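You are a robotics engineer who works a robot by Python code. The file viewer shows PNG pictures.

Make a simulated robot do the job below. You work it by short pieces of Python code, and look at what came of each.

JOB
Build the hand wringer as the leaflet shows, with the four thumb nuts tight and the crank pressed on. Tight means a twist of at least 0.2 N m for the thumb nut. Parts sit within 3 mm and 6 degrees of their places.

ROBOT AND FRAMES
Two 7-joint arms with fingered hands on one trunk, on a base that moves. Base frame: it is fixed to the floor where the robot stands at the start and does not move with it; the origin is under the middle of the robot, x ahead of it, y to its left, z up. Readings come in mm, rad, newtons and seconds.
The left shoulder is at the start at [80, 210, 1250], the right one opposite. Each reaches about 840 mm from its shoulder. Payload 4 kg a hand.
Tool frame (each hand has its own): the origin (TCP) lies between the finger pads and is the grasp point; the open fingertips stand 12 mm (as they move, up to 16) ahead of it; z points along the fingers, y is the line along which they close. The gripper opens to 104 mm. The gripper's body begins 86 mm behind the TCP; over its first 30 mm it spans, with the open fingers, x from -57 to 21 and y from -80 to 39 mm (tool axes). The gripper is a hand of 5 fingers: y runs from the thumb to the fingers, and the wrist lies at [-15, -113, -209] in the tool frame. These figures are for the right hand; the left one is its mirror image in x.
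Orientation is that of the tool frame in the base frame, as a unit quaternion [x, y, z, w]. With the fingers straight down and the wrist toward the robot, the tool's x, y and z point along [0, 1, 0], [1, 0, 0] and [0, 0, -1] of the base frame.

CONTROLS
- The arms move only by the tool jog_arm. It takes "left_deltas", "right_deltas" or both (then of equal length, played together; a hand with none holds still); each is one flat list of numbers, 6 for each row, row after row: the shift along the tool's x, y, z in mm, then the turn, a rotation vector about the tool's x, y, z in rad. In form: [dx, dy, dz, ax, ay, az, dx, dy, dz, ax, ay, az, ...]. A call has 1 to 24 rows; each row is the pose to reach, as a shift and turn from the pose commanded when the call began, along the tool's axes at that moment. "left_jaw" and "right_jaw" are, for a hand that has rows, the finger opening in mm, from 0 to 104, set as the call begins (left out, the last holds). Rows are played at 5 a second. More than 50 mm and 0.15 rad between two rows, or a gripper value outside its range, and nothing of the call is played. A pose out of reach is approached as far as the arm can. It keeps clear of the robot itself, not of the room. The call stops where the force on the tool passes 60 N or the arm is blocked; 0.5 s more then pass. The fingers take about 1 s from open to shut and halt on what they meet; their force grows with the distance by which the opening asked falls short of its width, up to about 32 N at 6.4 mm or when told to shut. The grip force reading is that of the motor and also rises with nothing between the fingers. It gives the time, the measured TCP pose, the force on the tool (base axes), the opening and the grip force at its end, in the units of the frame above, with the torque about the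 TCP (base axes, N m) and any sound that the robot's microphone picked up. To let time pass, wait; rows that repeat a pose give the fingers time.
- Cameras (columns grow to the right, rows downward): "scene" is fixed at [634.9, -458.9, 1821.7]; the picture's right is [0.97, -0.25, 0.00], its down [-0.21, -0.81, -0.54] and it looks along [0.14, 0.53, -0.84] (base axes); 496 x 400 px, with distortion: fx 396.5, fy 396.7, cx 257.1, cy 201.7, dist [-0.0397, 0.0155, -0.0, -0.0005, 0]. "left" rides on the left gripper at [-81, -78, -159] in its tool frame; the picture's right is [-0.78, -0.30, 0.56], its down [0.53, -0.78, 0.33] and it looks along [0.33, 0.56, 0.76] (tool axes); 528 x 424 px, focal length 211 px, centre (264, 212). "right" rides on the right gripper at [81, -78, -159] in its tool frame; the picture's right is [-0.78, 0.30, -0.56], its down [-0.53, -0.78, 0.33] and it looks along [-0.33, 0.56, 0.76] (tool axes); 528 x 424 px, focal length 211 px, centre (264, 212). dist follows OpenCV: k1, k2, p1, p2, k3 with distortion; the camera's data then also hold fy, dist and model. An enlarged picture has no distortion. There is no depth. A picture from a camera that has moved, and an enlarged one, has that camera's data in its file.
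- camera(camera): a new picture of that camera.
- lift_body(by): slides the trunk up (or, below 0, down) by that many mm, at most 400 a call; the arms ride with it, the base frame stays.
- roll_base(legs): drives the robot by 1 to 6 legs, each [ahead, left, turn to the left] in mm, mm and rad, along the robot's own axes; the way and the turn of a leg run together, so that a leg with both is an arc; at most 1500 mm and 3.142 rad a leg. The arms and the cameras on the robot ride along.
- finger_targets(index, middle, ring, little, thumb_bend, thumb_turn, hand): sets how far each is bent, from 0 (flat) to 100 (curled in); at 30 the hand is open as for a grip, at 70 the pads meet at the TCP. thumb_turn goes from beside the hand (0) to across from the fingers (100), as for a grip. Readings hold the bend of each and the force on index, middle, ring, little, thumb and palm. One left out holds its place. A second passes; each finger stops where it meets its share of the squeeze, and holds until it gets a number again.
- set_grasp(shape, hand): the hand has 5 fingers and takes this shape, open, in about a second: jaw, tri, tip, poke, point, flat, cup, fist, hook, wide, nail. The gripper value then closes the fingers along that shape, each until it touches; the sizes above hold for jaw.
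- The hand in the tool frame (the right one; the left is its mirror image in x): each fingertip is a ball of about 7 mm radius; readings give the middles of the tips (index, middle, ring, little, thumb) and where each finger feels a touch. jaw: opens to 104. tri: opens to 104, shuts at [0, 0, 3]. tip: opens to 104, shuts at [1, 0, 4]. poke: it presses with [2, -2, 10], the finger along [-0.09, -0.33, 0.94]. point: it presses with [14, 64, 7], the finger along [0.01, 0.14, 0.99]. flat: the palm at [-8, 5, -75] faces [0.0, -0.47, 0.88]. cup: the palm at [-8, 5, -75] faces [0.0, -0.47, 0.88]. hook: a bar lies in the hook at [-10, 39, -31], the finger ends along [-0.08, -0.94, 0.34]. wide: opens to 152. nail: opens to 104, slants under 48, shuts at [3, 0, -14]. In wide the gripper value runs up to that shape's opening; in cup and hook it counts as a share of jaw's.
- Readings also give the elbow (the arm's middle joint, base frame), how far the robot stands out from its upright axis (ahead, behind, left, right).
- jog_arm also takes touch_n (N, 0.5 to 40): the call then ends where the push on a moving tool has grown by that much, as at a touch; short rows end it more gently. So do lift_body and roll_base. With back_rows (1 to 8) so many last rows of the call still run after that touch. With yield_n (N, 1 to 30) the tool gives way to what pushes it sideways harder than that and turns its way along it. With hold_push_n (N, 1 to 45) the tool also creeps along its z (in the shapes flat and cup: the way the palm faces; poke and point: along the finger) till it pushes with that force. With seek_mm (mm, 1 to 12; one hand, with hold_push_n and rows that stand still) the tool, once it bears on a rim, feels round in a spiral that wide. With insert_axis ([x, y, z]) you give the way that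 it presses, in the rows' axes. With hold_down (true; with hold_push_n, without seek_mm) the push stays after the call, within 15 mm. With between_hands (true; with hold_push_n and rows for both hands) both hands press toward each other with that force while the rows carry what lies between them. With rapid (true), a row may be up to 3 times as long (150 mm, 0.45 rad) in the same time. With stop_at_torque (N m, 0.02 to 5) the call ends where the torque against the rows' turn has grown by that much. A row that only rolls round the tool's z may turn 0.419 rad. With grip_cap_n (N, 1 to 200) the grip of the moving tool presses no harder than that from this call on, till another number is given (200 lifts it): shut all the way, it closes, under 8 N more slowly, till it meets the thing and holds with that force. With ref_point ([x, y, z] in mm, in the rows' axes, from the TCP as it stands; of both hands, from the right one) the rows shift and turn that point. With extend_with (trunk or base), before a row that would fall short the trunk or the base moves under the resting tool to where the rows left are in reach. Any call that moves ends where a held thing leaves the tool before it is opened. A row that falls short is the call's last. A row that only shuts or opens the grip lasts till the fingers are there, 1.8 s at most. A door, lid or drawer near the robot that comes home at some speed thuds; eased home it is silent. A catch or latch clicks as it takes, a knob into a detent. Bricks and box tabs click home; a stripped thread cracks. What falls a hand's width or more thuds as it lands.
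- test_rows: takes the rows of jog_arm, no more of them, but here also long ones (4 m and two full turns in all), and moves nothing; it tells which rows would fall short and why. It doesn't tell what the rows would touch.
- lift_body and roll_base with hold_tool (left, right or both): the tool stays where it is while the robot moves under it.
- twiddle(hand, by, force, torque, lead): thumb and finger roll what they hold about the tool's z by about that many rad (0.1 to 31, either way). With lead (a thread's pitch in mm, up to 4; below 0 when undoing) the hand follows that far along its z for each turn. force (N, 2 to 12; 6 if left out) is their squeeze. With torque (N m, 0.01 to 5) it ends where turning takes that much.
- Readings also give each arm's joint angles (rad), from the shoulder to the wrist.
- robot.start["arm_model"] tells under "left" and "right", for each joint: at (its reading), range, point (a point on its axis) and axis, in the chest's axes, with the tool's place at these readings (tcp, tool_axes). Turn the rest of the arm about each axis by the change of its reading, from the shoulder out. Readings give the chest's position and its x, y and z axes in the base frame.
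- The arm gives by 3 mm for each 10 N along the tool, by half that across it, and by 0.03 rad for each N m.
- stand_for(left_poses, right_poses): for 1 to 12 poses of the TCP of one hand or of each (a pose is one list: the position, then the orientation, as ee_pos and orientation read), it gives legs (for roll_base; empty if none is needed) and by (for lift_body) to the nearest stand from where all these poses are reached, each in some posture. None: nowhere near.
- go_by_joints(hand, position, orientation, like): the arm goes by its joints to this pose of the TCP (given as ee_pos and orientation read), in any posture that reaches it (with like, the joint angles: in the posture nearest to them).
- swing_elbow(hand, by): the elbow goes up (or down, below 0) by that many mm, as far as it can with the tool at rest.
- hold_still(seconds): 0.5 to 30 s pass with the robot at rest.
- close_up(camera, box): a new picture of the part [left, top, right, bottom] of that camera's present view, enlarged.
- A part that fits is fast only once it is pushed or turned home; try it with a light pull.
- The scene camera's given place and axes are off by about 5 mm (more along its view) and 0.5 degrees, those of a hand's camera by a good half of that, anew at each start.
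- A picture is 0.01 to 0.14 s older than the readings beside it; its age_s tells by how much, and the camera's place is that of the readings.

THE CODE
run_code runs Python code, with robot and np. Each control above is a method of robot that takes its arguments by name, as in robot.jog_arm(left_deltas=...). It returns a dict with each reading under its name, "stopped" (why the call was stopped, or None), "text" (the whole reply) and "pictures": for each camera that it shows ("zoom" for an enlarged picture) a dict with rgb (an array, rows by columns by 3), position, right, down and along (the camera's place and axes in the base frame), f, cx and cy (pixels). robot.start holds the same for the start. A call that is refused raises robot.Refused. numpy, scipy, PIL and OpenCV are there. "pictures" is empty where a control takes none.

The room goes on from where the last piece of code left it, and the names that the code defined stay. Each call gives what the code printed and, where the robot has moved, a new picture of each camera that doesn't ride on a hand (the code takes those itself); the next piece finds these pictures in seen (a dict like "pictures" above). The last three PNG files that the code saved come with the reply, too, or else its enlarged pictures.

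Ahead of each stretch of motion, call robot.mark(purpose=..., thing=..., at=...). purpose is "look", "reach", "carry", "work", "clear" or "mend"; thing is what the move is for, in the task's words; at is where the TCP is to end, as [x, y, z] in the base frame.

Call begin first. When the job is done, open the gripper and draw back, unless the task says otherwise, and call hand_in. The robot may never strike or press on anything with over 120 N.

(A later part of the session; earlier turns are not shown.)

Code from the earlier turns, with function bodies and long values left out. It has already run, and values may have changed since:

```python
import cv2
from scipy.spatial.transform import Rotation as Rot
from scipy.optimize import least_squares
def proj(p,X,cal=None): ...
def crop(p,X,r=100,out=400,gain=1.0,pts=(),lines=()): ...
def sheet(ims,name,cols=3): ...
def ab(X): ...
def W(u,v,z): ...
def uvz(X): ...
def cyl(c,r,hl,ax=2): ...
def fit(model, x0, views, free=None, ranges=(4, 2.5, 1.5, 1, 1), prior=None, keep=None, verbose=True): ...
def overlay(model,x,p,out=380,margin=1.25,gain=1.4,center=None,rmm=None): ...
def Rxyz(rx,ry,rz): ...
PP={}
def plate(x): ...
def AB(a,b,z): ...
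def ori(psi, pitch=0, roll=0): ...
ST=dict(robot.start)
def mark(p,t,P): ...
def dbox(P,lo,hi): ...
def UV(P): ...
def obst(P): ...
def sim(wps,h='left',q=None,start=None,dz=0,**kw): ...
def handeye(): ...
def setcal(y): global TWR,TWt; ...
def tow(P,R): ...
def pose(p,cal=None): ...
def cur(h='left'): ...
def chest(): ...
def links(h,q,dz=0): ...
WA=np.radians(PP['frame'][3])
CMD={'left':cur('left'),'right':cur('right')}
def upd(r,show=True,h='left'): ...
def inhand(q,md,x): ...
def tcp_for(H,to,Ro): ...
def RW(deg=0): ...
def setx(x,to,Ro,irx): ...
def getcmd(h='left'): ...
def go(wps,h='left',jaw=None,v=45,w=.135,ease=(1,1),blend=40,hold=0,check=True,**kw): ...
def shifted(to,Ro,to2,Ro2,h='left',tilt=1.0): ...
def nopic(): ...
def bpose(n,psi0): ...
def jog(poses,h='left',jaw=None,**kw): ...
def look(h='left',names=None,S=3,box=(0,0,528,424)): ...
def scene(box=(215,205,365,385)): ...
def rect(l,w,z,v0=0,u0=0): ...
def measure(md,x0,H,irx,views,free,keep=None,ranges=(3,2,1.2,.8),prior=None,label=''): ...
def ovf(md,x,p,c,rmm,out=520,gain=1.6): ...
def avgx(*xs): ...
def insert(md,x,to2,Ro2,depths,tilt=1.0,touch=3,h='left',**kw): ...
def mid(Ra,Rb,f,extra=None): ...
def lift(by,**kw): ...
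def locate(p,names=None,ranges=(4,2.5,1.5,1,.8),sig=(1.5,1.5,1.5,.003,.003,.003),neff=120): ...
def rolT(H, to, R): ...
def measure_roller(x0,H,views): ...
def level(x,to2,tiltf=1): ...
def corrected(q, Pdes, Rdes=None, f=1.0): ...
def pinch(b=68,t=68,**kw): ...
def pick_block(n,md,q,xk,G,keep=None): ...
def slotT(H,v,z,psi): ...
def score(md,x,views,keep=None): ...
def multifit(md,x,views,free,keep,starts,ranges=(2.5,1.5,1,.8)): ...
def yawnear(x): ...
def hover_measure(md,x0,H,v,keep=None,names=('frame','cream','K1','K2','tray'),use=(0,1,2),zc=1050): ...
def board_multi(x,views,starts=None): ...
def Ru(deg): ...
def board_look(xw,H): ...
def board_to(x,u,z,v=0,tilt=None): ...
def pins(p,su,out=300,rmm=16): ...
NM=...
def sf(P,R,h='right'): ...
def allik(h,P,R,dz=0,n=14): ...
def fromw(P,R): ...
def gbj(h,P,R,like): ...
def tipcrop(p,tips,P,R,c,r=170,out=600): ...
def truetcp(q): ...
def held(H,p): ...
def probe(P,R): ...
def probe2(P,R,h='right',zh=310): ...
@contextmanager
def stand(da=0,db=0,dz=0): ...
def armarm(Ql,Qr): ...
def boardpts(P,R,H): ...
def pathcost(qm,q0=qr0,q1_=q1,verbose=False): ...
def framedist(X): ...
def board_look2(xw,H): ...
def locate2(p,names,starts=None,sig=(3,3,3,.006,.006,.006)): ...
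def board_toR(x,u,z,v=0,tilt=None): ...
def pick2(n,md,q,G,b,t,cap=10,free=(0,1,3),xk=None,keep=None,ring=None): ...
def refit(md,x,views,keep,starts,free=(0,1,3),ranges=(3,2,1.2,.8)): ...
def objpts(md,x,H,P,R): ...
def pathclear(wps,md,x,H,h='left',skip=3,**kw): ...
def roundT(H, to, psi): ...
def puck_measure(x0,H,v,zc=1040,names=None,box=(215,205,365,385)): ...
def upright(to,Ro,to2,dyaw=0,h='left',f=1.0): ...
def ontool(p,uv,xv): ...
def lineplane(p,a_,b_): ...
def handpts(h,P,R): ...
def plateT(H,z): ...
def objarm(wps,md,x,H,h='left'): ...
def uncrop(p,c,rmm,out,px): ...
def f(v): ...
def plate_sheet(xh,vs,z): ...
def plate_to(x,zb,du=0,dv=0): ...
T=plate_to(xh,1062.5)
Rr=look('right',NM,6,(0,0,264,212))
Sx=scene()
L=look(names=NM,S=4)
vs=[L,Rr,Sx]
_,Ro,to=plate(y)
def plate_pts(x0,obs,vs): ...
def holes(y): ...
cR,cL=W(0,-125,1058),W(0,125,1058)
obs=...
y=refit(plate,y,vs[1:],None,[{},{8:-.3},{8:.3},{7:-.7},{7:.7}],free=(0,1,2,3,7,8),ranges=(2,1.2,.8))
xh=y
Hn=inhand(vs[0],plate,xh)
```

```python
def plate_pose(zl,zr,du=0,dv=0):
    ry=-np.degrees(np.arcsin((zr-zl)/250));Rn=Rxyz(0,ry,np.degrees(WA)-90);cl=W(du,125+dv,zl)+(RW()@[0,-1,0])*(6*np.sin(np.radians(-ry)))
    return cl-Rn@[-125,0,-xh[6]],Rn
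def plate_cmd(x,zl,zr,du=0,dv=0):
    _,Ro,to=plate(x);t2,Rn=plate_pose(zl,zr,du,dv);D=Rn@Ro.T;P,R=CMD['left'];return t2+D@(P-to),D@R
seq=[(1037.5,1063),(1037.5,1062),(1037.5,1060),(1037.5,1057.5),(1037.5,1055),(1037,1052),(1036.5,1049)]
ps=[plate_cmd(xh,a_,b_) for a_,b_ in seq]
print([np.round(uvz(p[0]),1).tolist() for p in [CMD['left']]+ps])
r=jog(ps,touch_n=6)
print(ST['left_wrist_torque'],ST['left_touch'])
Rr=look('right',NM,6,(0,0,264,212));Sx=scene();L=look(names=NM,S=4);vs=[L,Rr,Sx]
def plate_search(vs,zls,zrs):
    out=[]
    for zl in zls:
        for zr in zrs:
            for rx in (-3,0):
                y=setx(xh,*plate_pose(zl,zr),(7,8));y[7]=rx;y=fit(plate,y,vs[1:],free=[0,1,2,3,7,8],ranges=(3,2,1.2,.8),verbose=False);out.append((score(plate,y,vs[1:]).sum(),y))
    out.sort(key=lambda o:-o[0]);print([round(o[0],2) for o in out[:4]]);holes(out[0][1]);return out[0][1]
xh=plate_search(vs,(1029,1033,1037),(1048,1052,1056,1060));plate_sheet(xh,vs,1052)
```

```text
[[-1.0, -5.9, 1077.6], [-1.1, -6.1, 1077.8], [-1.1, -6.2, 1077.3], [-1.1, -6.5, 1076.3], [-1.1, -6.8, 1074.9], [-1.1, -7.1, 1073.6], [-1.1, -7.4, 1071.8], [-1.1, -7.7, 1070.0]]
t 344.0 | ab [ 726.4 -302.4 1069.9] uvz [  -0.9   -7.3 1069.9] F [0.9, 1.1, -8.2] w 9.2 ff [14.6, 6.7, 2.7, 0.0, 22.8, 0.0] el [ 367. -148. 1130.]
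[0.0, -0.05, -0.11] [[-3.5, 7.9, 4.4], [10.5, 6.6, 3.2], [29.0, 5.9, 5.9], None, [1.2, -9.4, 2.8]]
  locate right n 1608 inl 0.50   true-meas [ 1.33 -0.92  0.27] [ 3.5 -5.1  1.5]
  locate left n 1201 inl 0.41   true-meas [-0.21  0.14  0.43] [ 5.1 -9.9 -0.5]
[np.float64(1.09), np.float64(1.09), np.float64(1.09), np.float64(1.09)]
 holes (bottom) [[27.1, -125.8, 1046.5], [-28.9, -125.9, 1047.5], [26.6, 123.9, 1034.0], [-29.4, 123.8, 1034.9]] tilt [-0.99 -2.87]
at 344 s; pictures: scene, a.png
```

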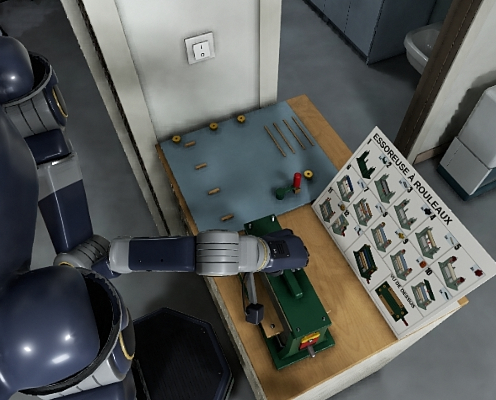

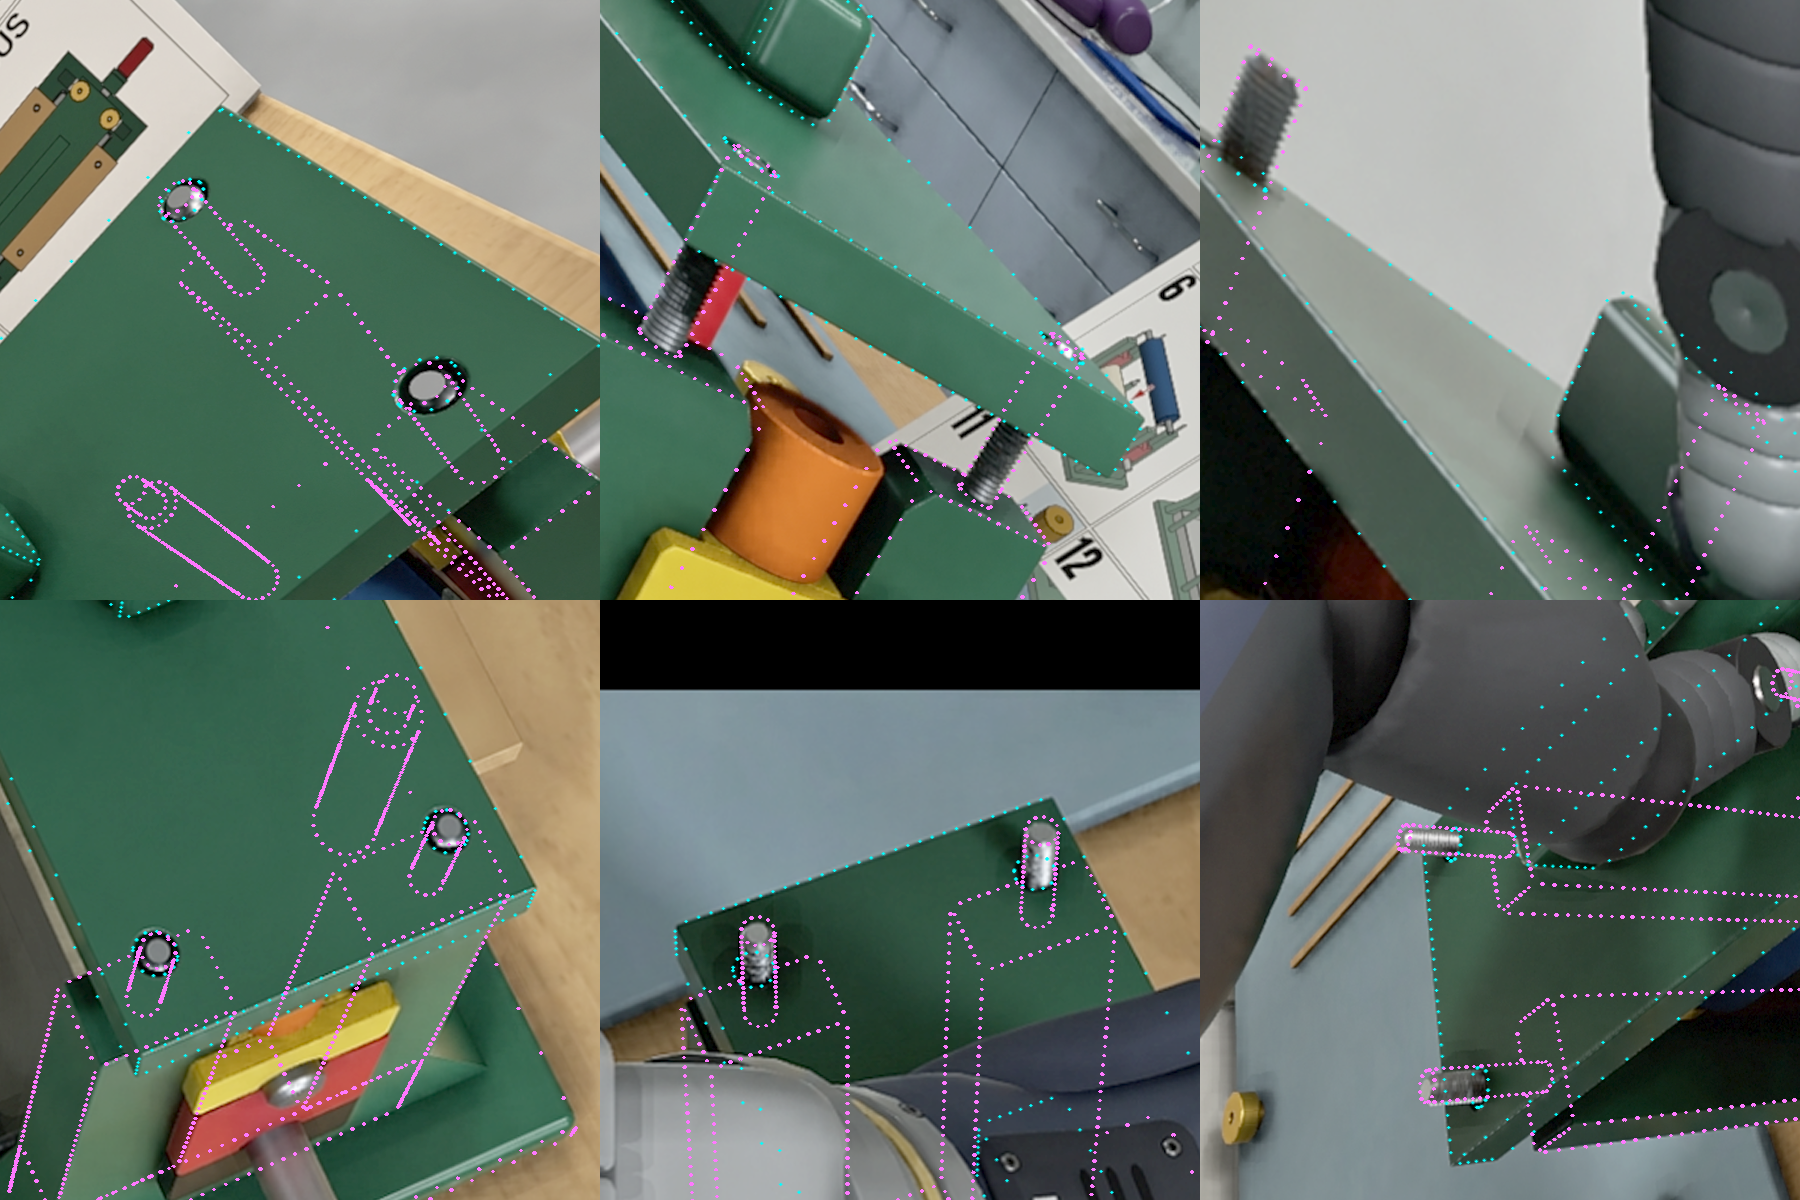

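```python
seq=[(1034,1045),(1033,1041.5),(1032,1038),(1031,1034.5),(1030,1031.5),(1029,1029.5),(1028.3,1028.3)]
ps=[plate_cmd(xh,a_,b_,-.2,-.3) for a_,b_ in seq]
r=jog(ps,touch_n=10)
print(ST['left_wrist_torque'],ST['left_touch'])
Rr=look('right',NM,6,(0,0,264,212));Sx=scene();L=look(names=NM,S=4);vs=[L,Rr,Sx]
xh=plate_search(vs,(1029,1032),(1029,1032));plate_sheet(xh,vs,1042)
```

```text
t 345.9 | ab [ 727.3 -302.7 1058.6] uvz [   0.    -7.5 1058.6] F [-0.7, 3.0, -3.7] w 8.6 ff [13.9, 6.8, 2.4, 0.0, 23.9, 0.0] el [ 370. -144. 1128.]
[0.01, -0.04, 0.0] [[-8.4, 9.3, 4.2], [10.0, 6.8, 3.1], [26.4, 5.9, 6.3], None, [-1.1, -9.8, 2.8]]
  locate right n 1402 inl 0.48   true-meas [ 1.08 -1.03  0.46] [ 4.2 -5.9  1.4]
  locate left n 1202 inl 0.47   true-meas [-0.44  1.11  0.71] [  1.2 -10.7  -1.7]
[np.float64(1.03), np.float64(1.03), np.float64(1.03), np.float64(1.03)]
 holes (bottom) [[27.8, -126.3, 1029.4], [-28.2, -126.3, 1029.2], [27.9, 123.7, 1029.4], [-28.1, 123.7, 1029.2]] tilt [0.23 0.  ]
at 346 s; pictures: scene, a.png
```

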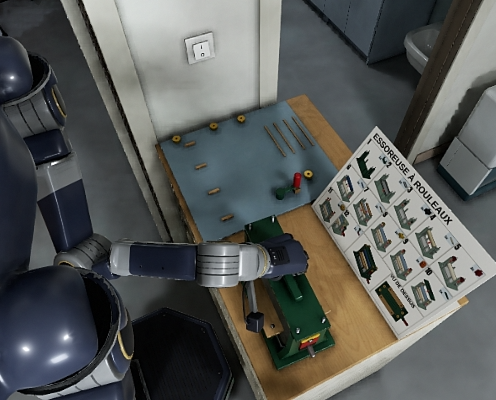

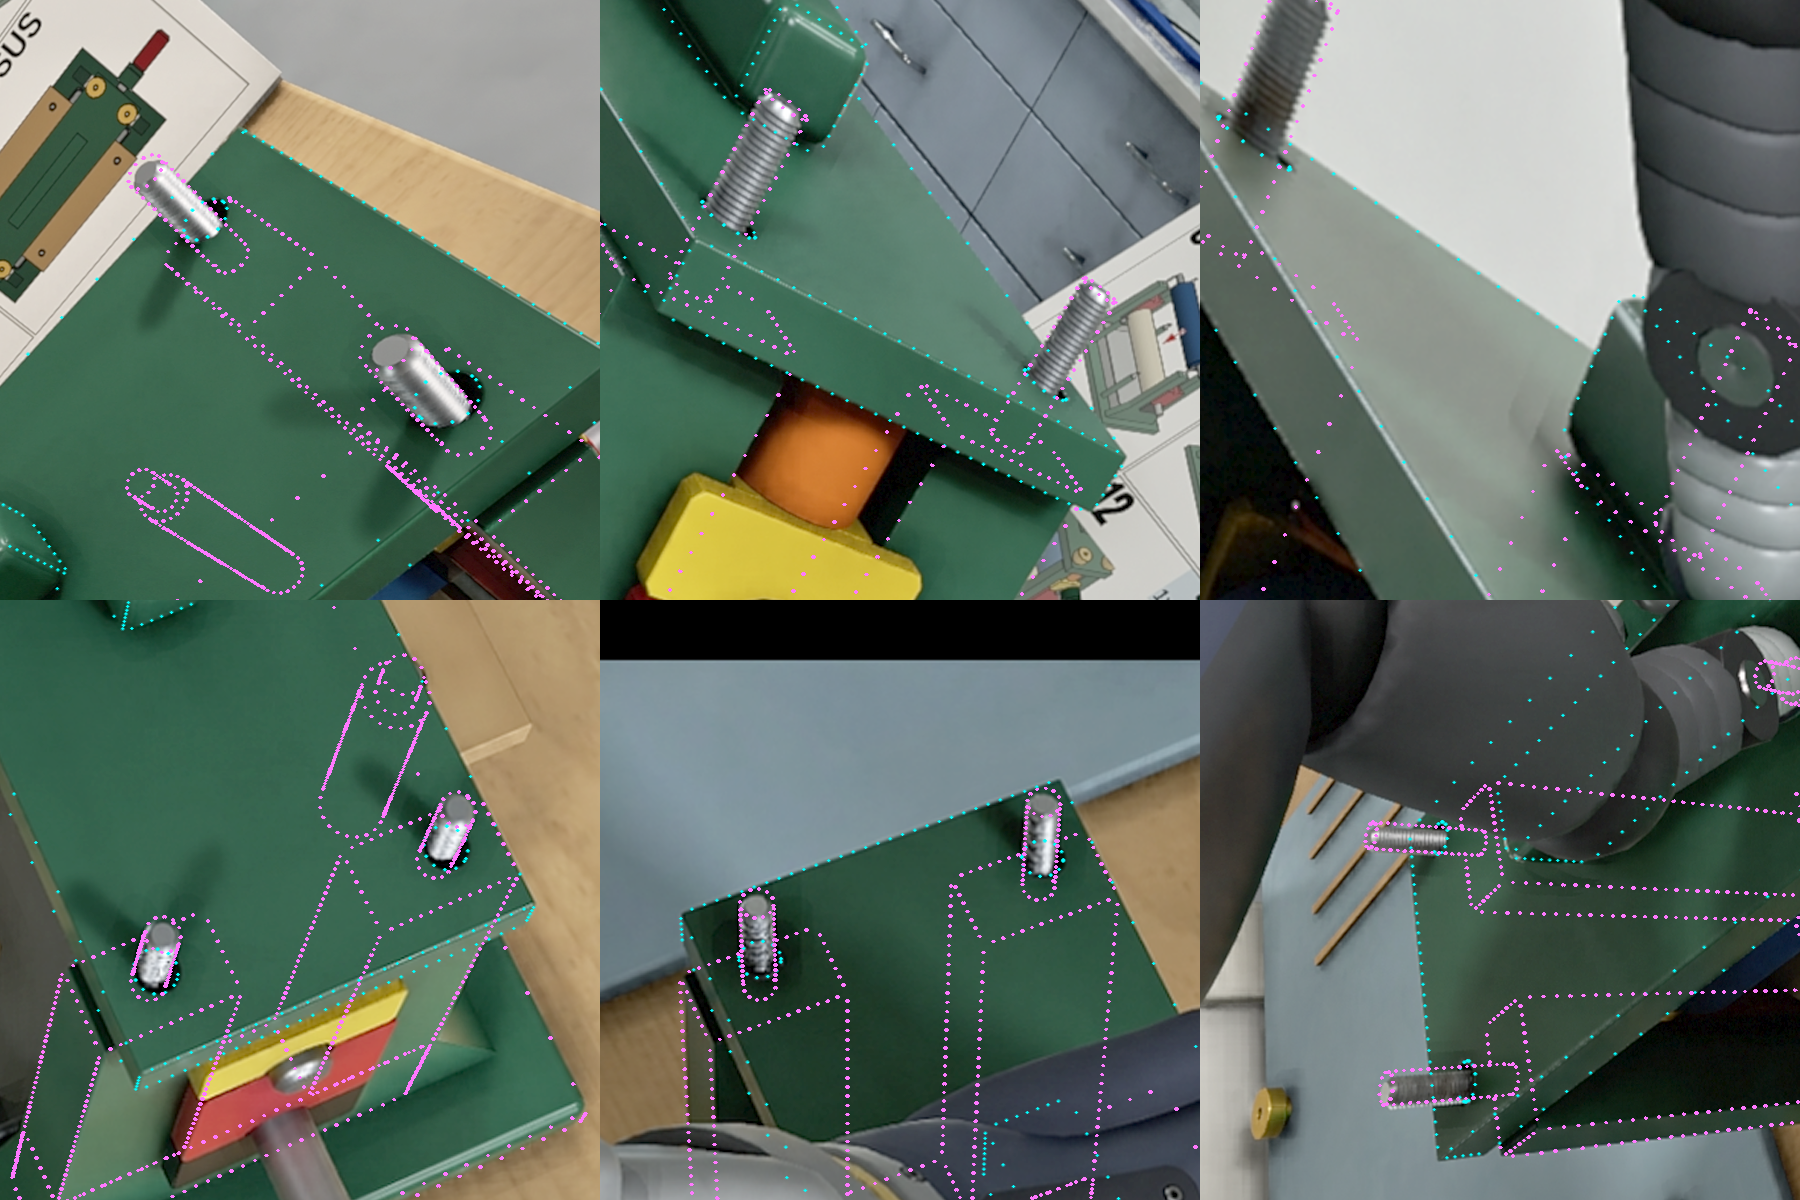

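```python
PP['plate']=xh.copy();NM.append('plate')
P,R=CMD['left']
mark('clear','top plate',P+[0,0,60])
r=jog([(P,R),(P+[0,0,1],R),(P+[0,0,4],R),(P+[0,0,16],R)],jaw=40)
x=PP['N4'];Rg=ori(-35,0);G=(np.r_[x[:2],882.5],Rg);Hv=(G[0]+[0,0,55],Rg)
wps=[(P+[0,0,55],R,25),(AB(830,-130,1105),mid(R,Rg,.5),60),(AB(950,0,1020),Rg,50),Hv]
Q=sim(wps+[G]);print(np.round(Q[-1],2));c=pathclear(wps,None,None,None)
mark('reach','thumb nut',G[0])
r=go(wps,ease=(0,1))
r=upd(robot.set_grasp(shape='tip',hand='left'));CMD['left']=getcmd('left');print(ST['left_joint angles'])
def nut(x):
    X,Y,Z,r,h,hr,rx,ry,th,rb=x   # Z: underside of the hub
    return [cyl((0,0,h-th/2),r,th/2),cyl((0,0,h),hr,.05),cyl((0,0,(h-th)/2),rb,(h-th)/2)],Rxyz(rx,ry,0),np.array([X,Y,Z])
L=look(names=['N1','N2','N3','N4','crank']+NM,S=4);Sx=scene((150,100,365,385));Rr=look('right',NM,6,(0,0,264,212))
xk=fit(nut,np.r_[x[:8],10.5,7],[L,Sx],free=[0,1,2,3,4,5,8],ranges=(2.5,1.5,1,.7),prior={2:.2});print(ab(xk[:3]))
sheet([overlay(nut,xk,L,520,1.6),overlay(nut,xk,Sx,520,1.6),overlay(nut,xk,Rr,520,1.6)],'a.png')
```

```text
t 349.4 | ab [ 726.9 -302.7 1073.5] uvz [  -0.4   -7.5 1073.5] F [-0.3, -0.5, 0.2] w 40.4 ff [0.1, 0.0, 0.0, 0.1, 0.1, 0.0] el [ 369. -151. 1133.]
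  left clear: {} mg 0.27(j1,row 0) end 0.45 el [ 626.  -16. 1179.]
[-0.13  0.93  1.04  0.49 -0.17 -0.91 -1.24]
  path {'hand/stud': (36, 0.31), 'hand/crankh': (30, 0.91)}
  left clear: {} mg 0.29(j1,row 0) end 0.68 el [ 623.  -38. 1182.]
t 352.4 | ab [980.1   7.4 936.7] uvz [232.9 317.9 936.7] F [0.3, 0.4, 0.2] w 40.4 ff [0.1, 0.1, 0.0, 0.0, 0.0, 0.1] el [ 616.  -36. 1186.]
   meas-cmd [ 0.35  0.51 -0.84] mrad [-3.4  4.1  0.7]
t 353.3 | ab [980.2   8.5 936.5] uvz [232.8 319.  936.5] F [-0.6, 0.0, -0.1] w 95.1 ff [0.0, 0.1, 0.0, 0.0, 0.1, 0.1] el [ 620.  -36. 1185.]
[-0.222, 0.944, 1.012, 0.702, -0.171, -1.084, -1.176]
  locate left n 283 inl 0.68   true-meas [ 1.7  -1.59 -0.46] [ 6.6 -2.2 -0.4]
  locate right n 1603 inl 0.47   true-meas [ 0.98 -1.41  0.97] [ 2.7 -5.7  0.9]
fit [958.32, 201.8, 867.7, 12.36, 17.02, 3.2, 0.0, 0.0, 10.74, 7.0] med 0.14
[979.31   6.69 867.7 ]
at 371 s; pictures: scene, a.png
```

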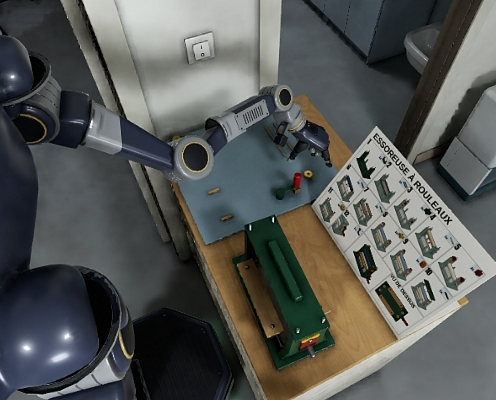

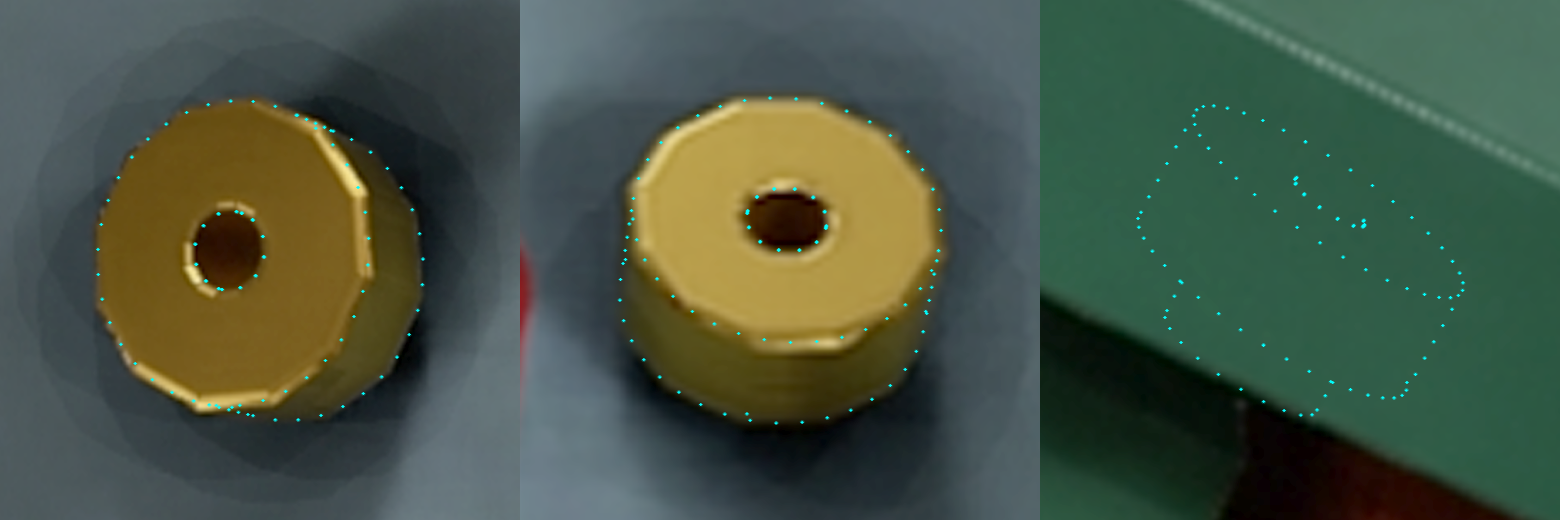

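```python
def nut_pick(n,xk,L,Rg,names,dy=0,cap=8,op=36,zc=None,via=22):
    top=xk[2]+xk[4];zt=top-5.2 if zc is None else zc
    G=(np.r_[xk[:2],zt]-Rg@[0,dy,3.7],Rg);Pg=corrected(L,G[0],f=.6)
    r=go([(Pg+[0,0,via],Rg,10),(Pg,Rg)],v=12,check=False,jaw=op,touch_n=3,grip_cap_n=cap)
    if r['stopped']: return None
    L=look(names=names,S=4);x=fit(nut,xk,[L],free=[0,1],ranges=(2.5,1.5,1,.7),verbose=False);H=inhand(L,nut,x)
    c=H[0]+H[1]@[0,0,x[4]-5.3];print('  head centre in tool',c)
    P,R=CMD['left'];d=R@[c[0],(c[1]-dy)*.7,0];d[2]=0
    ps=[(P+d,R)] if np.linalg.norm(d)>.7 else [(P,R)]
    r=jog(ps,jaw=0,grip_cap_n=cap);print('  ',ST['left_fingertips'][0],ST['left_fingertips'][4],ST['left_touch'])
    L=look(names=[m for m in names if m!=n],S=4);x=refit(nut,x,[L],None,[{},{0:1.5},{0:-1.5},{1:1.5},{1:-1.5}],free=(0,1));H=inhand(L,nut,x)
    print('  head centre in tool',H[0]+H[1]@[0,0,x[4]-5.3]);sheet([overlay(nut,x,L,520,1.8),crop(L,truetcp(L)[0],300,700,1.3)],'a.png');return L,x,H
L,xk,H=nut_pick('N4',xk,L,Rg,['N1','N2','N3','N4','crank']+NM)
```

```text
t 375.2 | ab [978.    7.  883.5] uvz [230.8 317.3 883.5] F [-0.2, -1.0, -0.2] w 34.8 ff [0.0, 0.1, 0.1, 0.1, 0.1, 0.0] el [ 617.  -15. 1179.]
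   meas-cmd [-0.13 -0.01 -1.73] mrad [-3.4  4.1  0.7]
  locate left n 284 inl 0.64   true-meas [-0.4   1.3  -0.51] [6.9 0.1 0.9]
  head centre in tool [-0.56  2.07  3.51]
t 375.9 | ab [978.6   5.9 881.8] uvz [231.4 316.3 881.8] F [0.7, -1.3, 1.3] w 20.1 ff [1.5, 0.0, 0.0, 0.1, 1.1, 0.1] el [ 622.  -16. 1180.]
   [0.1, 17.8, 4.4] [0.0, -19.8, 2.6] [[-1.4, 11.7, 4.8], None, None, None, [1.0, -12.7, 3.0]]
  locate left n 179 inl 0.79   true-meas [0.92 0.62 0.64] [ 1.6 -1.9 -6.7]
  refit [([0.81], [958.23, 201.46]), ([0.81], [958.23, 201.46])]
  head centre in tool [-0.26 -0.4   2.97]
at 376 s; pictures: scene, a.png
```

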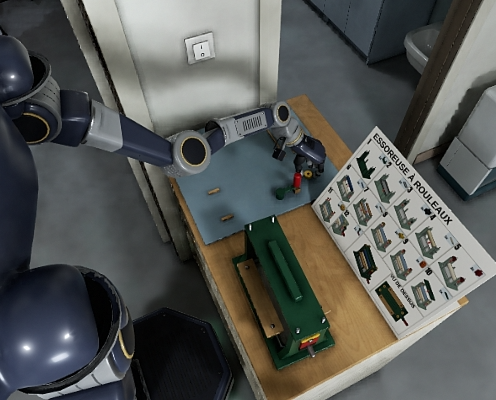

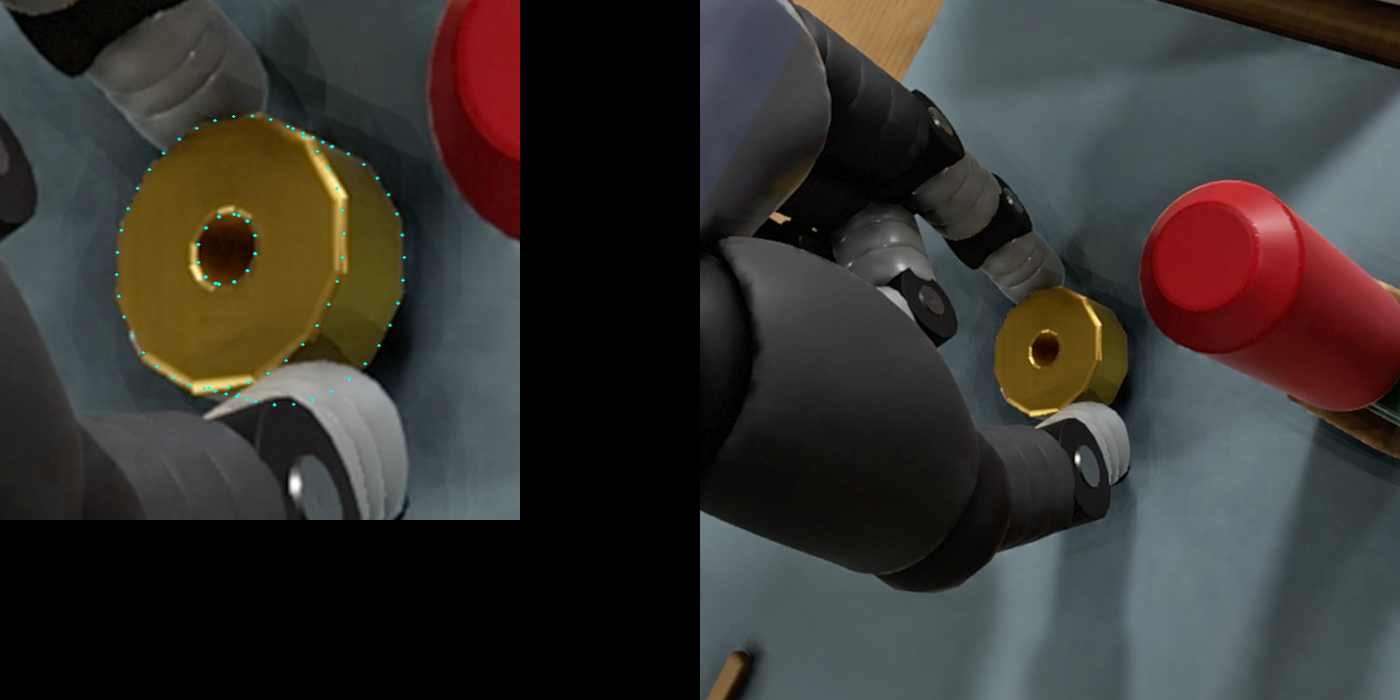

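```python
P,R=CMD['left']
def nut_way(H,u,v,psi,pre,z=1064):
    T=roundT(H,W(u,v,z),psi);P,R=CMD['left']
    return pre(P,R,T)+[(T[0]+[0,0,32],T[1],20),T],T
pre=lambda P,R,T:[(P+[0,0,80],R,30),(AB(880,-60,1090),mid(R,T[1],.6),70)]
for psi in (0,-30,-60):
    wps,T=nut_way(H,28,-125,psi,pre);Q=sim(wps+[(T[0]-[0,0,24],T[1])]);print(psi,np.round(Q[-1],2))
wps,T=nut_way(H,28,-125,-30,pre)
_fd=framedist
def framedist(X):
    d=_fd(X);U=UV(X)
    if 'plate' in NM: d['plate']=round(float(min(dbox(U,(-38,-141,1029),(38,139,1041.5)).min(),dbox(U,(-9,-70,1029),(9,69,1061)).min())),1)
    for n in NM:
        if n[0]=='N': y=PP[n];d[n]=round(float(np.hypot(np.maximum(np.linalg.norm(X[:,:2]-y[:2],axis=1)-12.6,0),np.maximum(X[:,2]-y[2]-y[4],0)).min()),1)
    return d
c=pathclear(wps,nut,xk,H)
def nut_measure(x0,H,z=None):
    L=look(names=NM,S=4);Rr=look('right',NM,6,(0,0,264,212));Sx=scene();vs=[L,Rr,Sx]
    to,Ro=held(H,L);x=x0.copy();x[:3]=to;zz=Ro[:,2];x[6]=-np.degrees(np.arcsin(zz[1]));x[7]=np.degrees(np.arctan2(zz[0],zz[2]));print(' predicted',uvz(x[:3]),x[6:8])
    x=refit(nut,x,vs,None,[{},{0:1.5},{0:-1.5},{1:1.5},{1:-1.5},{6:4},{6:-4},{7:4},{7:-4}],free=(0,1,2,6,7),ranges=(2.5,1.5,1,.8));print(' measured',uvz(x[:3]),'axis uv',np.degrees((RW().T@nut(x)[1][:,2])[:2]))
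    Hn=inhand(L,nut,x);print(' head in tool',Hn[0]+Hn[1]@[0,0,x[4]-5.3],'axis',np.degrees(Hn[1][:2,2]))
    sheet([ovf(nut,x,p,x[:3]+[0,0,3],30) for p in vs],'a.png');return x,vs,Hn
if c>=4:
    mark('carry','thumb nut',T[0]-[0,0,6]);PP.pop('N4')
    jog([(P,R)]);print(ST['left_finger forces'])
    if ST['left_finger forces'][0]>2.5:
        r=go(wps)
        xh,vs,Hn=nut_measure(xk,H);print(ST["left joints allow a turn about the tool's z of"])
```

```text
left clear: {} mg 0.44(j1,row 15) end 0.44 el [ 419. -211. 1191.]
0 [-1.42  1.    0.79  0.99 -1.1  -1.3   0.8 ]
  left clear: {} mg 0.43(j6,row 7) end 0.47 el [ 422. -192. 1168.]
-30 [-1.4   0.9   0.8   1.18 -0.7  -1.2   0.12]
  left clear: {} mg 0.27(j6,row 7) end 0.59 el [ 450. -188. 1169.]
-60 [-1.27  0.91  0.81  1.18 -0.3  -1.28 -0.54]
  path {'hand/upright': (36, 0.98), 'hand/stud': (13, 0.98), 'hand/plate': (24, 0.98), 'hand/crankh': (32, 0.0), 'obj/upright': (35, 0.98), 'obj/stud': (7, 0.98), 'obj/plate': (22, 0.98), 'obj/crankh': (34, 0.12)}
t 376.6 | ab [978.5   6.  881.8] uvz [231.3 316.3 881.8] F [0.3, -0.2, 0.6] w 18.4 ff [7.4, 0.0, 0.0, 0.1, 7.3, 0.0] el [ 619.  -13. 1175.]
[7.4, 0.0, 0.0, 0.1, 7.3, 0.0]
  left clear: {} mg 0.43(j6,row 6) end 0.47 el [ 424. -199. 1177.]
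t 380.4 | ab [ 747.9 -421.4 1078.1] uvz [  28.1 -124.7 1078.1] F [0.2, -0.5, -0.9] w 18.2 ff [7.4, 0.0, 0.0, 0.1, 7.3, 0.0] el [ 420. -204. 1182.]
   meas-cmd [-0.42  0.17 -0.63] mrad [-1.1  4.5  2.7]
  locate left n 923 inl 0.41   true-meas [0.58 0.52 1.19] [-3.8 -3.7 -2.9]
  locate right n 1610 inl 0.44   true-meas [ 0.84 -1.56  1.05] [ 2.7 -6.2  0.9]
 predicted [  28.23 -124.4  1064.56] [-0.28  0.05]
  refit [([0.69, 0.59, 0.62], [816.74, -263.43, 1063.36, -0.36, -0.17]), ([0.68, 0.59, 0.63], [816.75, -263.43, 1063.35, -0.38, -0.19])]
 measured [  27.95 -124.25 1063.36] axis uv [-0.12  0.38]
 head in tool [-0.25 -0.76  4.18] axis [ 0.02 -0.34]
[1.745, -1.222]
at 380 s; pictures: scene, a.png
```

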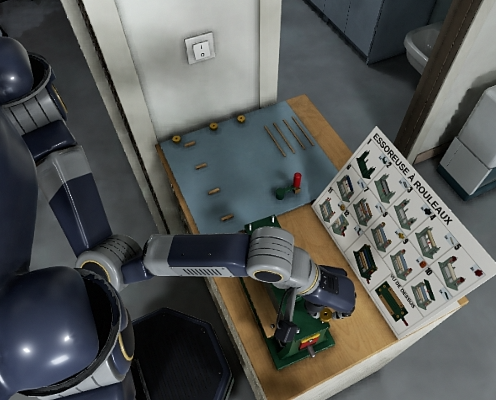

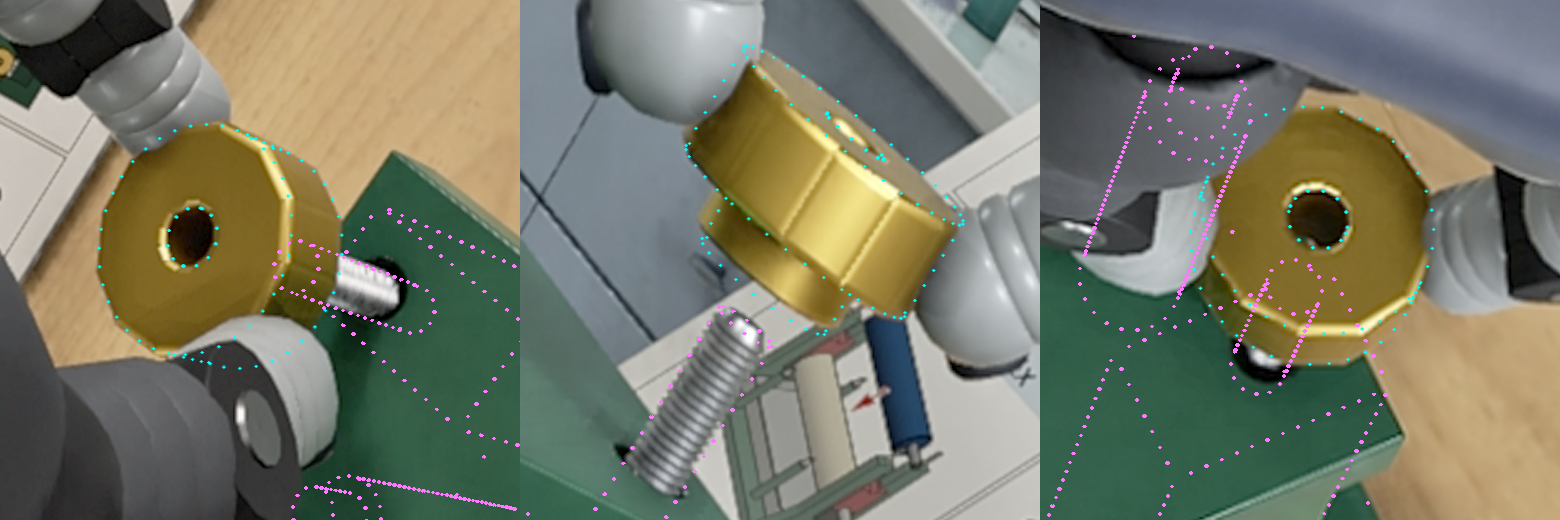

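```python
Rr=vs[1]
for uu in (28,-28):
    zs=np.arange(1043,1056,.05);C=pose(Rr)[0];c=W(uu,-125,1050);d=C-c;d[2]=0;d/=np.linalg.norm(d)
    X=np.array([W(uu,-125,z)+d*2.8 for z in zs]);uv=proj(Rr,X).astype(np.float32);g=cv2.remap(Rr['rgb'].astype(np.float32).mean(2),uv[None,:,0],uv[None,:,1],cv2.INTER_LINEAR)[0]
    g=(g-np.polyval(np.polyfit(zs-1050,g,3),zs-1050))*np.hanning(len(g));pp=np.arange(.7,2.2,.01);A=[abs((g*np.exp(2j*np.pi*zs/p_)).sum()) for p_ in pp];print('pitch',pp[np.argmax(A)])
top=xh[2]+xh[4];y=xh.copy();y[2]+=1;y[4]-=1
y=fit(nut,y,vs,free=[0,1,2,3,4,6,7,8,9],ranges=(1.5,1,.7));print(uvz(y[:3]));xh=y;Hn=inhand(vs[0],nut,xh)
_,Ro,to=nut(xh)
T,D=upright(to,Ro,W(28,-125,to[2]),0,f=0)
r=jog([(T[0]-[0,0,d],T[1]) for d in (1.5,3.5,5,6.5,8,9.5,11,12.5,14,16,18,20,22)],touch_n=2.5)
xh,vs,Hn=nut_measure(xh,Hn)
```

```text
pitch 1.0000000000000002
pitch 1.0000000000000002
fit [816.71, -263.38, 1064.34, 12.33, 16.04, 3.2, -0.23, -0.08, 10.72, 7.25] med 0.15
[  27.92 -124.2  1064.34]
t 383.5 | ab [ 748.6 -423.4 1058.2] uvz [  28.8 -126.6 1058.2] F [-1.2, 1.5, -0.8] w 18.1 ff [7.2, 0.0, 0.0, 0.1, 8.4, 0.0] el [ 415. -199. 1177.]
  > stopped in row 13 (left hand): the force on the tool changed by as much as was asked; the commanded pose now lies on the row's line, as far along as the tool got
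  locate left n 886 inl 0.42   true-meas [0.08 0.81 1.46] [-2.7 -3.9 -3.2]
  locate right n 1589 inl 0.46   true-meas [ 1.04 -1.18  0.6 ] [ 3.5 -5.5  1.2]
 predicted [  28.22 -125.72 1044.71] [-0.17 -0.09]
  refit [([0.66, 0.6, 0.66], [817.09, -264.53, 1044.46, -0.26, -1.43]), ([0.66, 0.6, 0.67], [817.07, -264.54, 1044.46, -0.29, -1.4])]
 measured [  28.14 -125.39 1044.46] axis uv [-1.38  0.45]
 head in tool [-0.04 -1.24  4.43] axis [-0.42 -1.5 ]
at 384 s; pictures: scene, a.png
```

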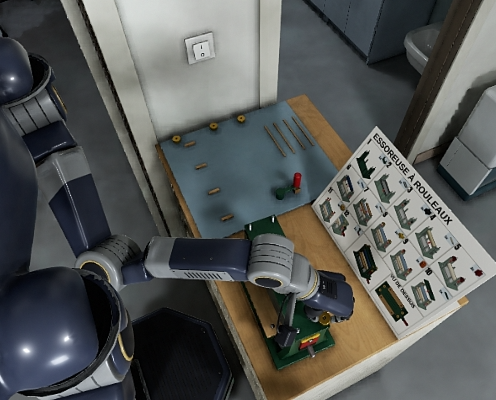

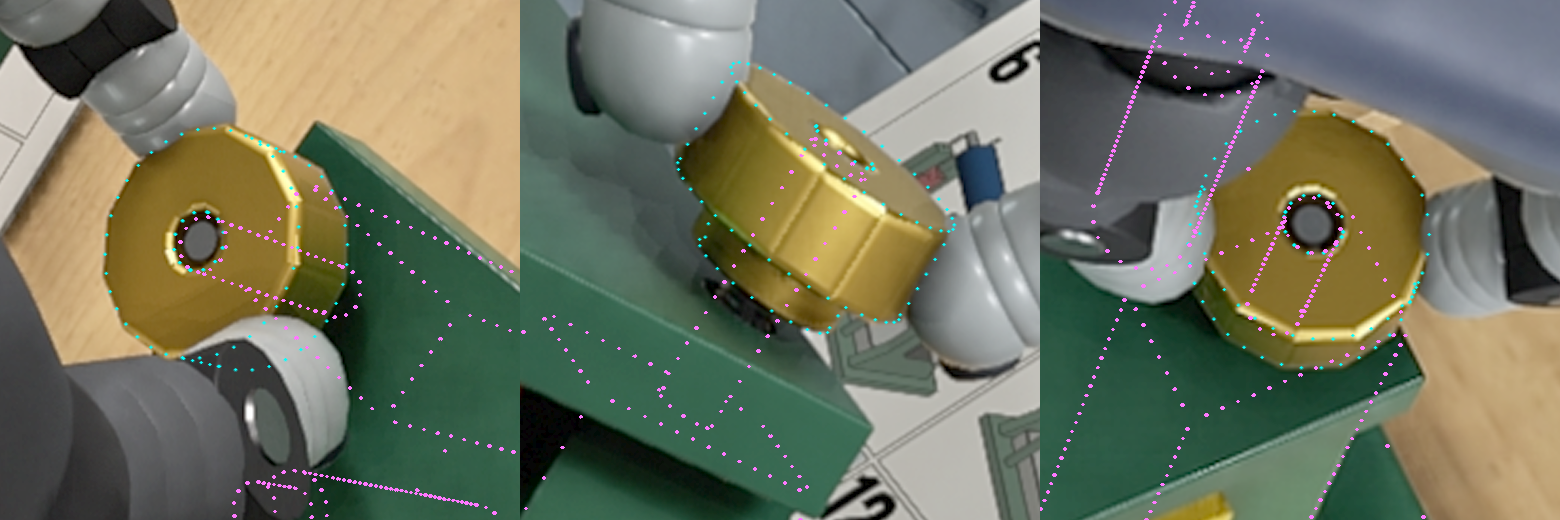

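```python
Pt,Rt=truetcp(vs[0]);P,R=CMD['left'];d=W(28,-125,0)-(Pt+Rt@[0,0,4]);d[2]=0;print(d)
mark('work','thumb nut',P+d-[0,0,3])
r=jog([(P+d*.9-[0,0,z],R) for z in (0,.7,1.4,2.1,2.8,3.4)],touch_n=2.5)
xh,vs,Hn=nut_measure(xh,Hn)
```

```text
[-1.12  0.67  0.  ]
t 385.0 | ab [ 747.9 -421.4 1059. ] uvz [  28.1 -124.7 1059. ] F [0.6, -0.8, 0.1] w 18.0 ff [8.3, 0.0, 0.0, 0.0, 7.5, 0.0] el [ 413. -197. 1174.]
  > stopped in row 5 (left hand): the force on the tool changed by as much as was asked; the commanded pose now lies on the row's line, as far along as the tool got
  locate left n 885 inl 0.40   true-meas [ 0.77 -0.39  0.5 ] [-2.4 -3.8 -3.6]
  locate right n 1603 inl 0.46   true-meas [ 1.18 -1.09  0.51] [ 3.8 -5.4  1.2]
 predicted [  27.93 -124.77 1044.3 ] [-0.33 -1.49]
  refit [([0.65, 0.63, 0.68], [817.08, -264.49, 1044.39, -0.41, -1.42]), ([0.65, 0.62, 0.68], [817.08, -264.49, 1044.38, -0.41, -1.39])]
 measured [  28.14 -125.35 1044.39] axis uv [-1.35  0.6 ]
 head in tool [-0.44 -0.79  4.34] axis [-0.32 -1.46]
at 385 s; pictures: scene, a.png
```

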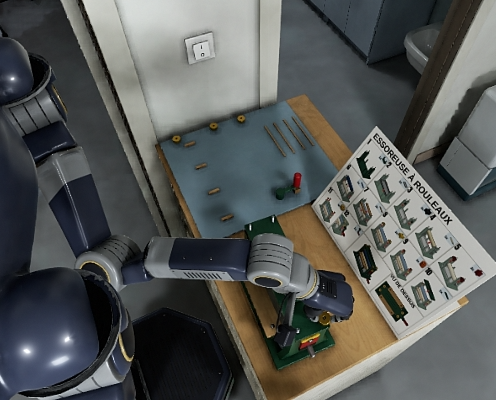

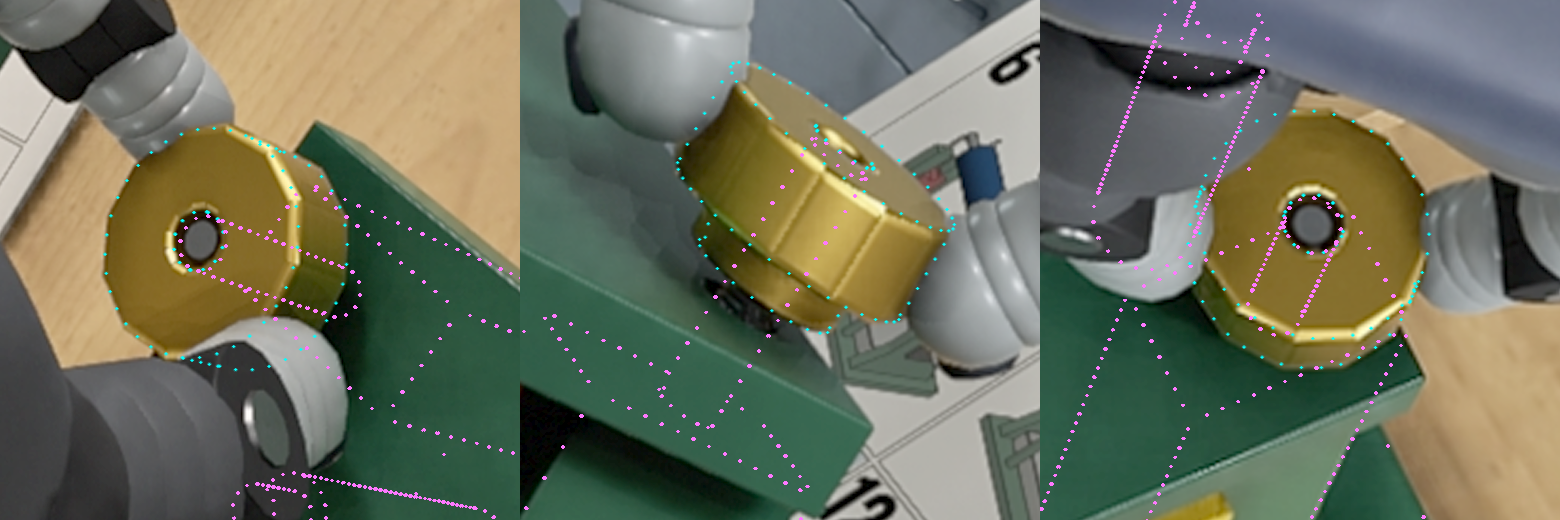

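```python
r=robot.twiddle(hand='left',by=7,force=6,torque=.3,lead=1.0);upd(r);CMD['left']=getcmd('left')
print(r['text'])
def nut_now(x0):
    Rr=look('right',NM,6,(0,0,264,212));Sx=scene();L=look(names=NM,S=4);vs=[L,Rr,Sx]
    x=refit(nut,x0,vs,None,[{},{2:-1},{2:-2},{2:-3}],free=(0,1,2,6,7),ranges=(1.5,1,.8));print(' measured',uvz(x[:3]),'axis uv',np.degrees((RW().T@nut(x)[1][:,2])[:2]))
    Hn=inhand(L,nut,x);print(' head in tool',Hn[0]+Hn[1]@[0,0,x[4]-5.3],'axis',np.degrees(Hn[1][:2,2]))
    sheet([ovf(nut,x,p,x[:3]+[0,0,3],30) for p in vs],'a.png');return x,vs,Hn
xh,vs,Hn=nut_now(xh)
```

```text
t 409.4 | ab [ 748.3 -421.8 1056.7] uvz [  28.4 -125.  1056.7] F [-0.5, -0.6, -0.7] w 25.5 ff [0.1, 0.0, 0.0, 0.0, 0.1, 0.1] el [ 414. -198. 1174.]
  > fingers rolled: 6.981
  > strokes: 12
clock: 409.4
left_ee_pos: [816.1, -265.5, 1058.4]
left_orientation: [0.811, 0.586, -0.003, -0.001]
left_ft_force: [-0.5, -0.6, -0.7]
left_wrist_torque: [0.02, 0.01, -0.02]
left_grip_width: 25.5
left_gripper_force: 0.1
left_shape: tip
left_bend: [59.0, 96.0, 98.0, 98.0, 58.0, 100.0]
left_finger forces: [0.1, 0.0, 0.0, 0.0, 0.1, 0.1]
left_fingertips: [[-0.7, 19.9, 4.9], [9.2, -2.3, -51.1], [25.6, -5.4, -59.0], [36.3, -7.2, -64.5], [-0.3, -23.7, 2.7]]
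left_joint angles: [-1.405, 0.92, 0.836, 1.182, -0.716, -1.196, 0.099]
left_elbow: [445.5, -111.4, 1174.3]
right_ee_pos: [806.7, -506.1, 1030.2]
right_orientation: [0.279, 0.925, 0.248, 0.074]
right_ft_force: [-0.4, 0.3, -0.5]
right_wrist_torque: [0.03, 0.0, -0.02]
right_grip_width: 47.6
right_gripper_force: 0.0
right_shape: fingers
right_bend: [52.0, 52.0, 48.0, 45.0, 51.0, 100.0]
right_finger forces: [0.1, 0.0, 0.0, 0.0, 0.0, 0.1]
right_fingertips: [[6.1, 30.6, 3.9], [-11.0, 30.5, 3.0], [-27.4, 35.3, 0.3], [-42.2, 42.7, -11.5], [0.2, -32.8, 3.1]]
right_joint angles: [1.763, 0.92, -1.309, 1.049, 2.061, -1.497, -1.677]
right_elbow: [442.5, -535.7, 1182.1]
trunk travel left (down, up): [-742.0, 98.0]
robot x, y, heading: [342.1, -107.4, 0.201]
stands out: [488.0, 270.0, 289.0, 690.0]
chest position: [343.1, -115.0, 1367.4]
chest axes: [[0.9802, 0.1978, -0.0015], [-0.1978, 0.9802, 0.0025], [0.0019, -0.0021, 1.0]]
stops so far: 1
fingers rolled: 6.981
strokes: 12
  locate right n 1597 inl 0.46   true-meas [ 1.09 -1.19  0.64] [ 3.4 -5.5  1.2]
  locate left n 868 inl 0.43   true-meas [-0.23 -0.34  1.43] [-3.2 -4.6 -3.3]
  refit [([0.72, 0.62, 0.66], [817.06, -264.35, 1042.92, 0.13, -1.62]), ([0.75, 0.57, 0.68], [817.23, -264.51, 1043.03, -0.37, -2.3])]
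 measured [  28.14 -125.2  1042.92] axis uv [-1.62  0.09]
 head in tool [ 0.   -0.37  4.43] axis [-0.86 -1.52]
at 409 s; pictures: scene, a.png
```

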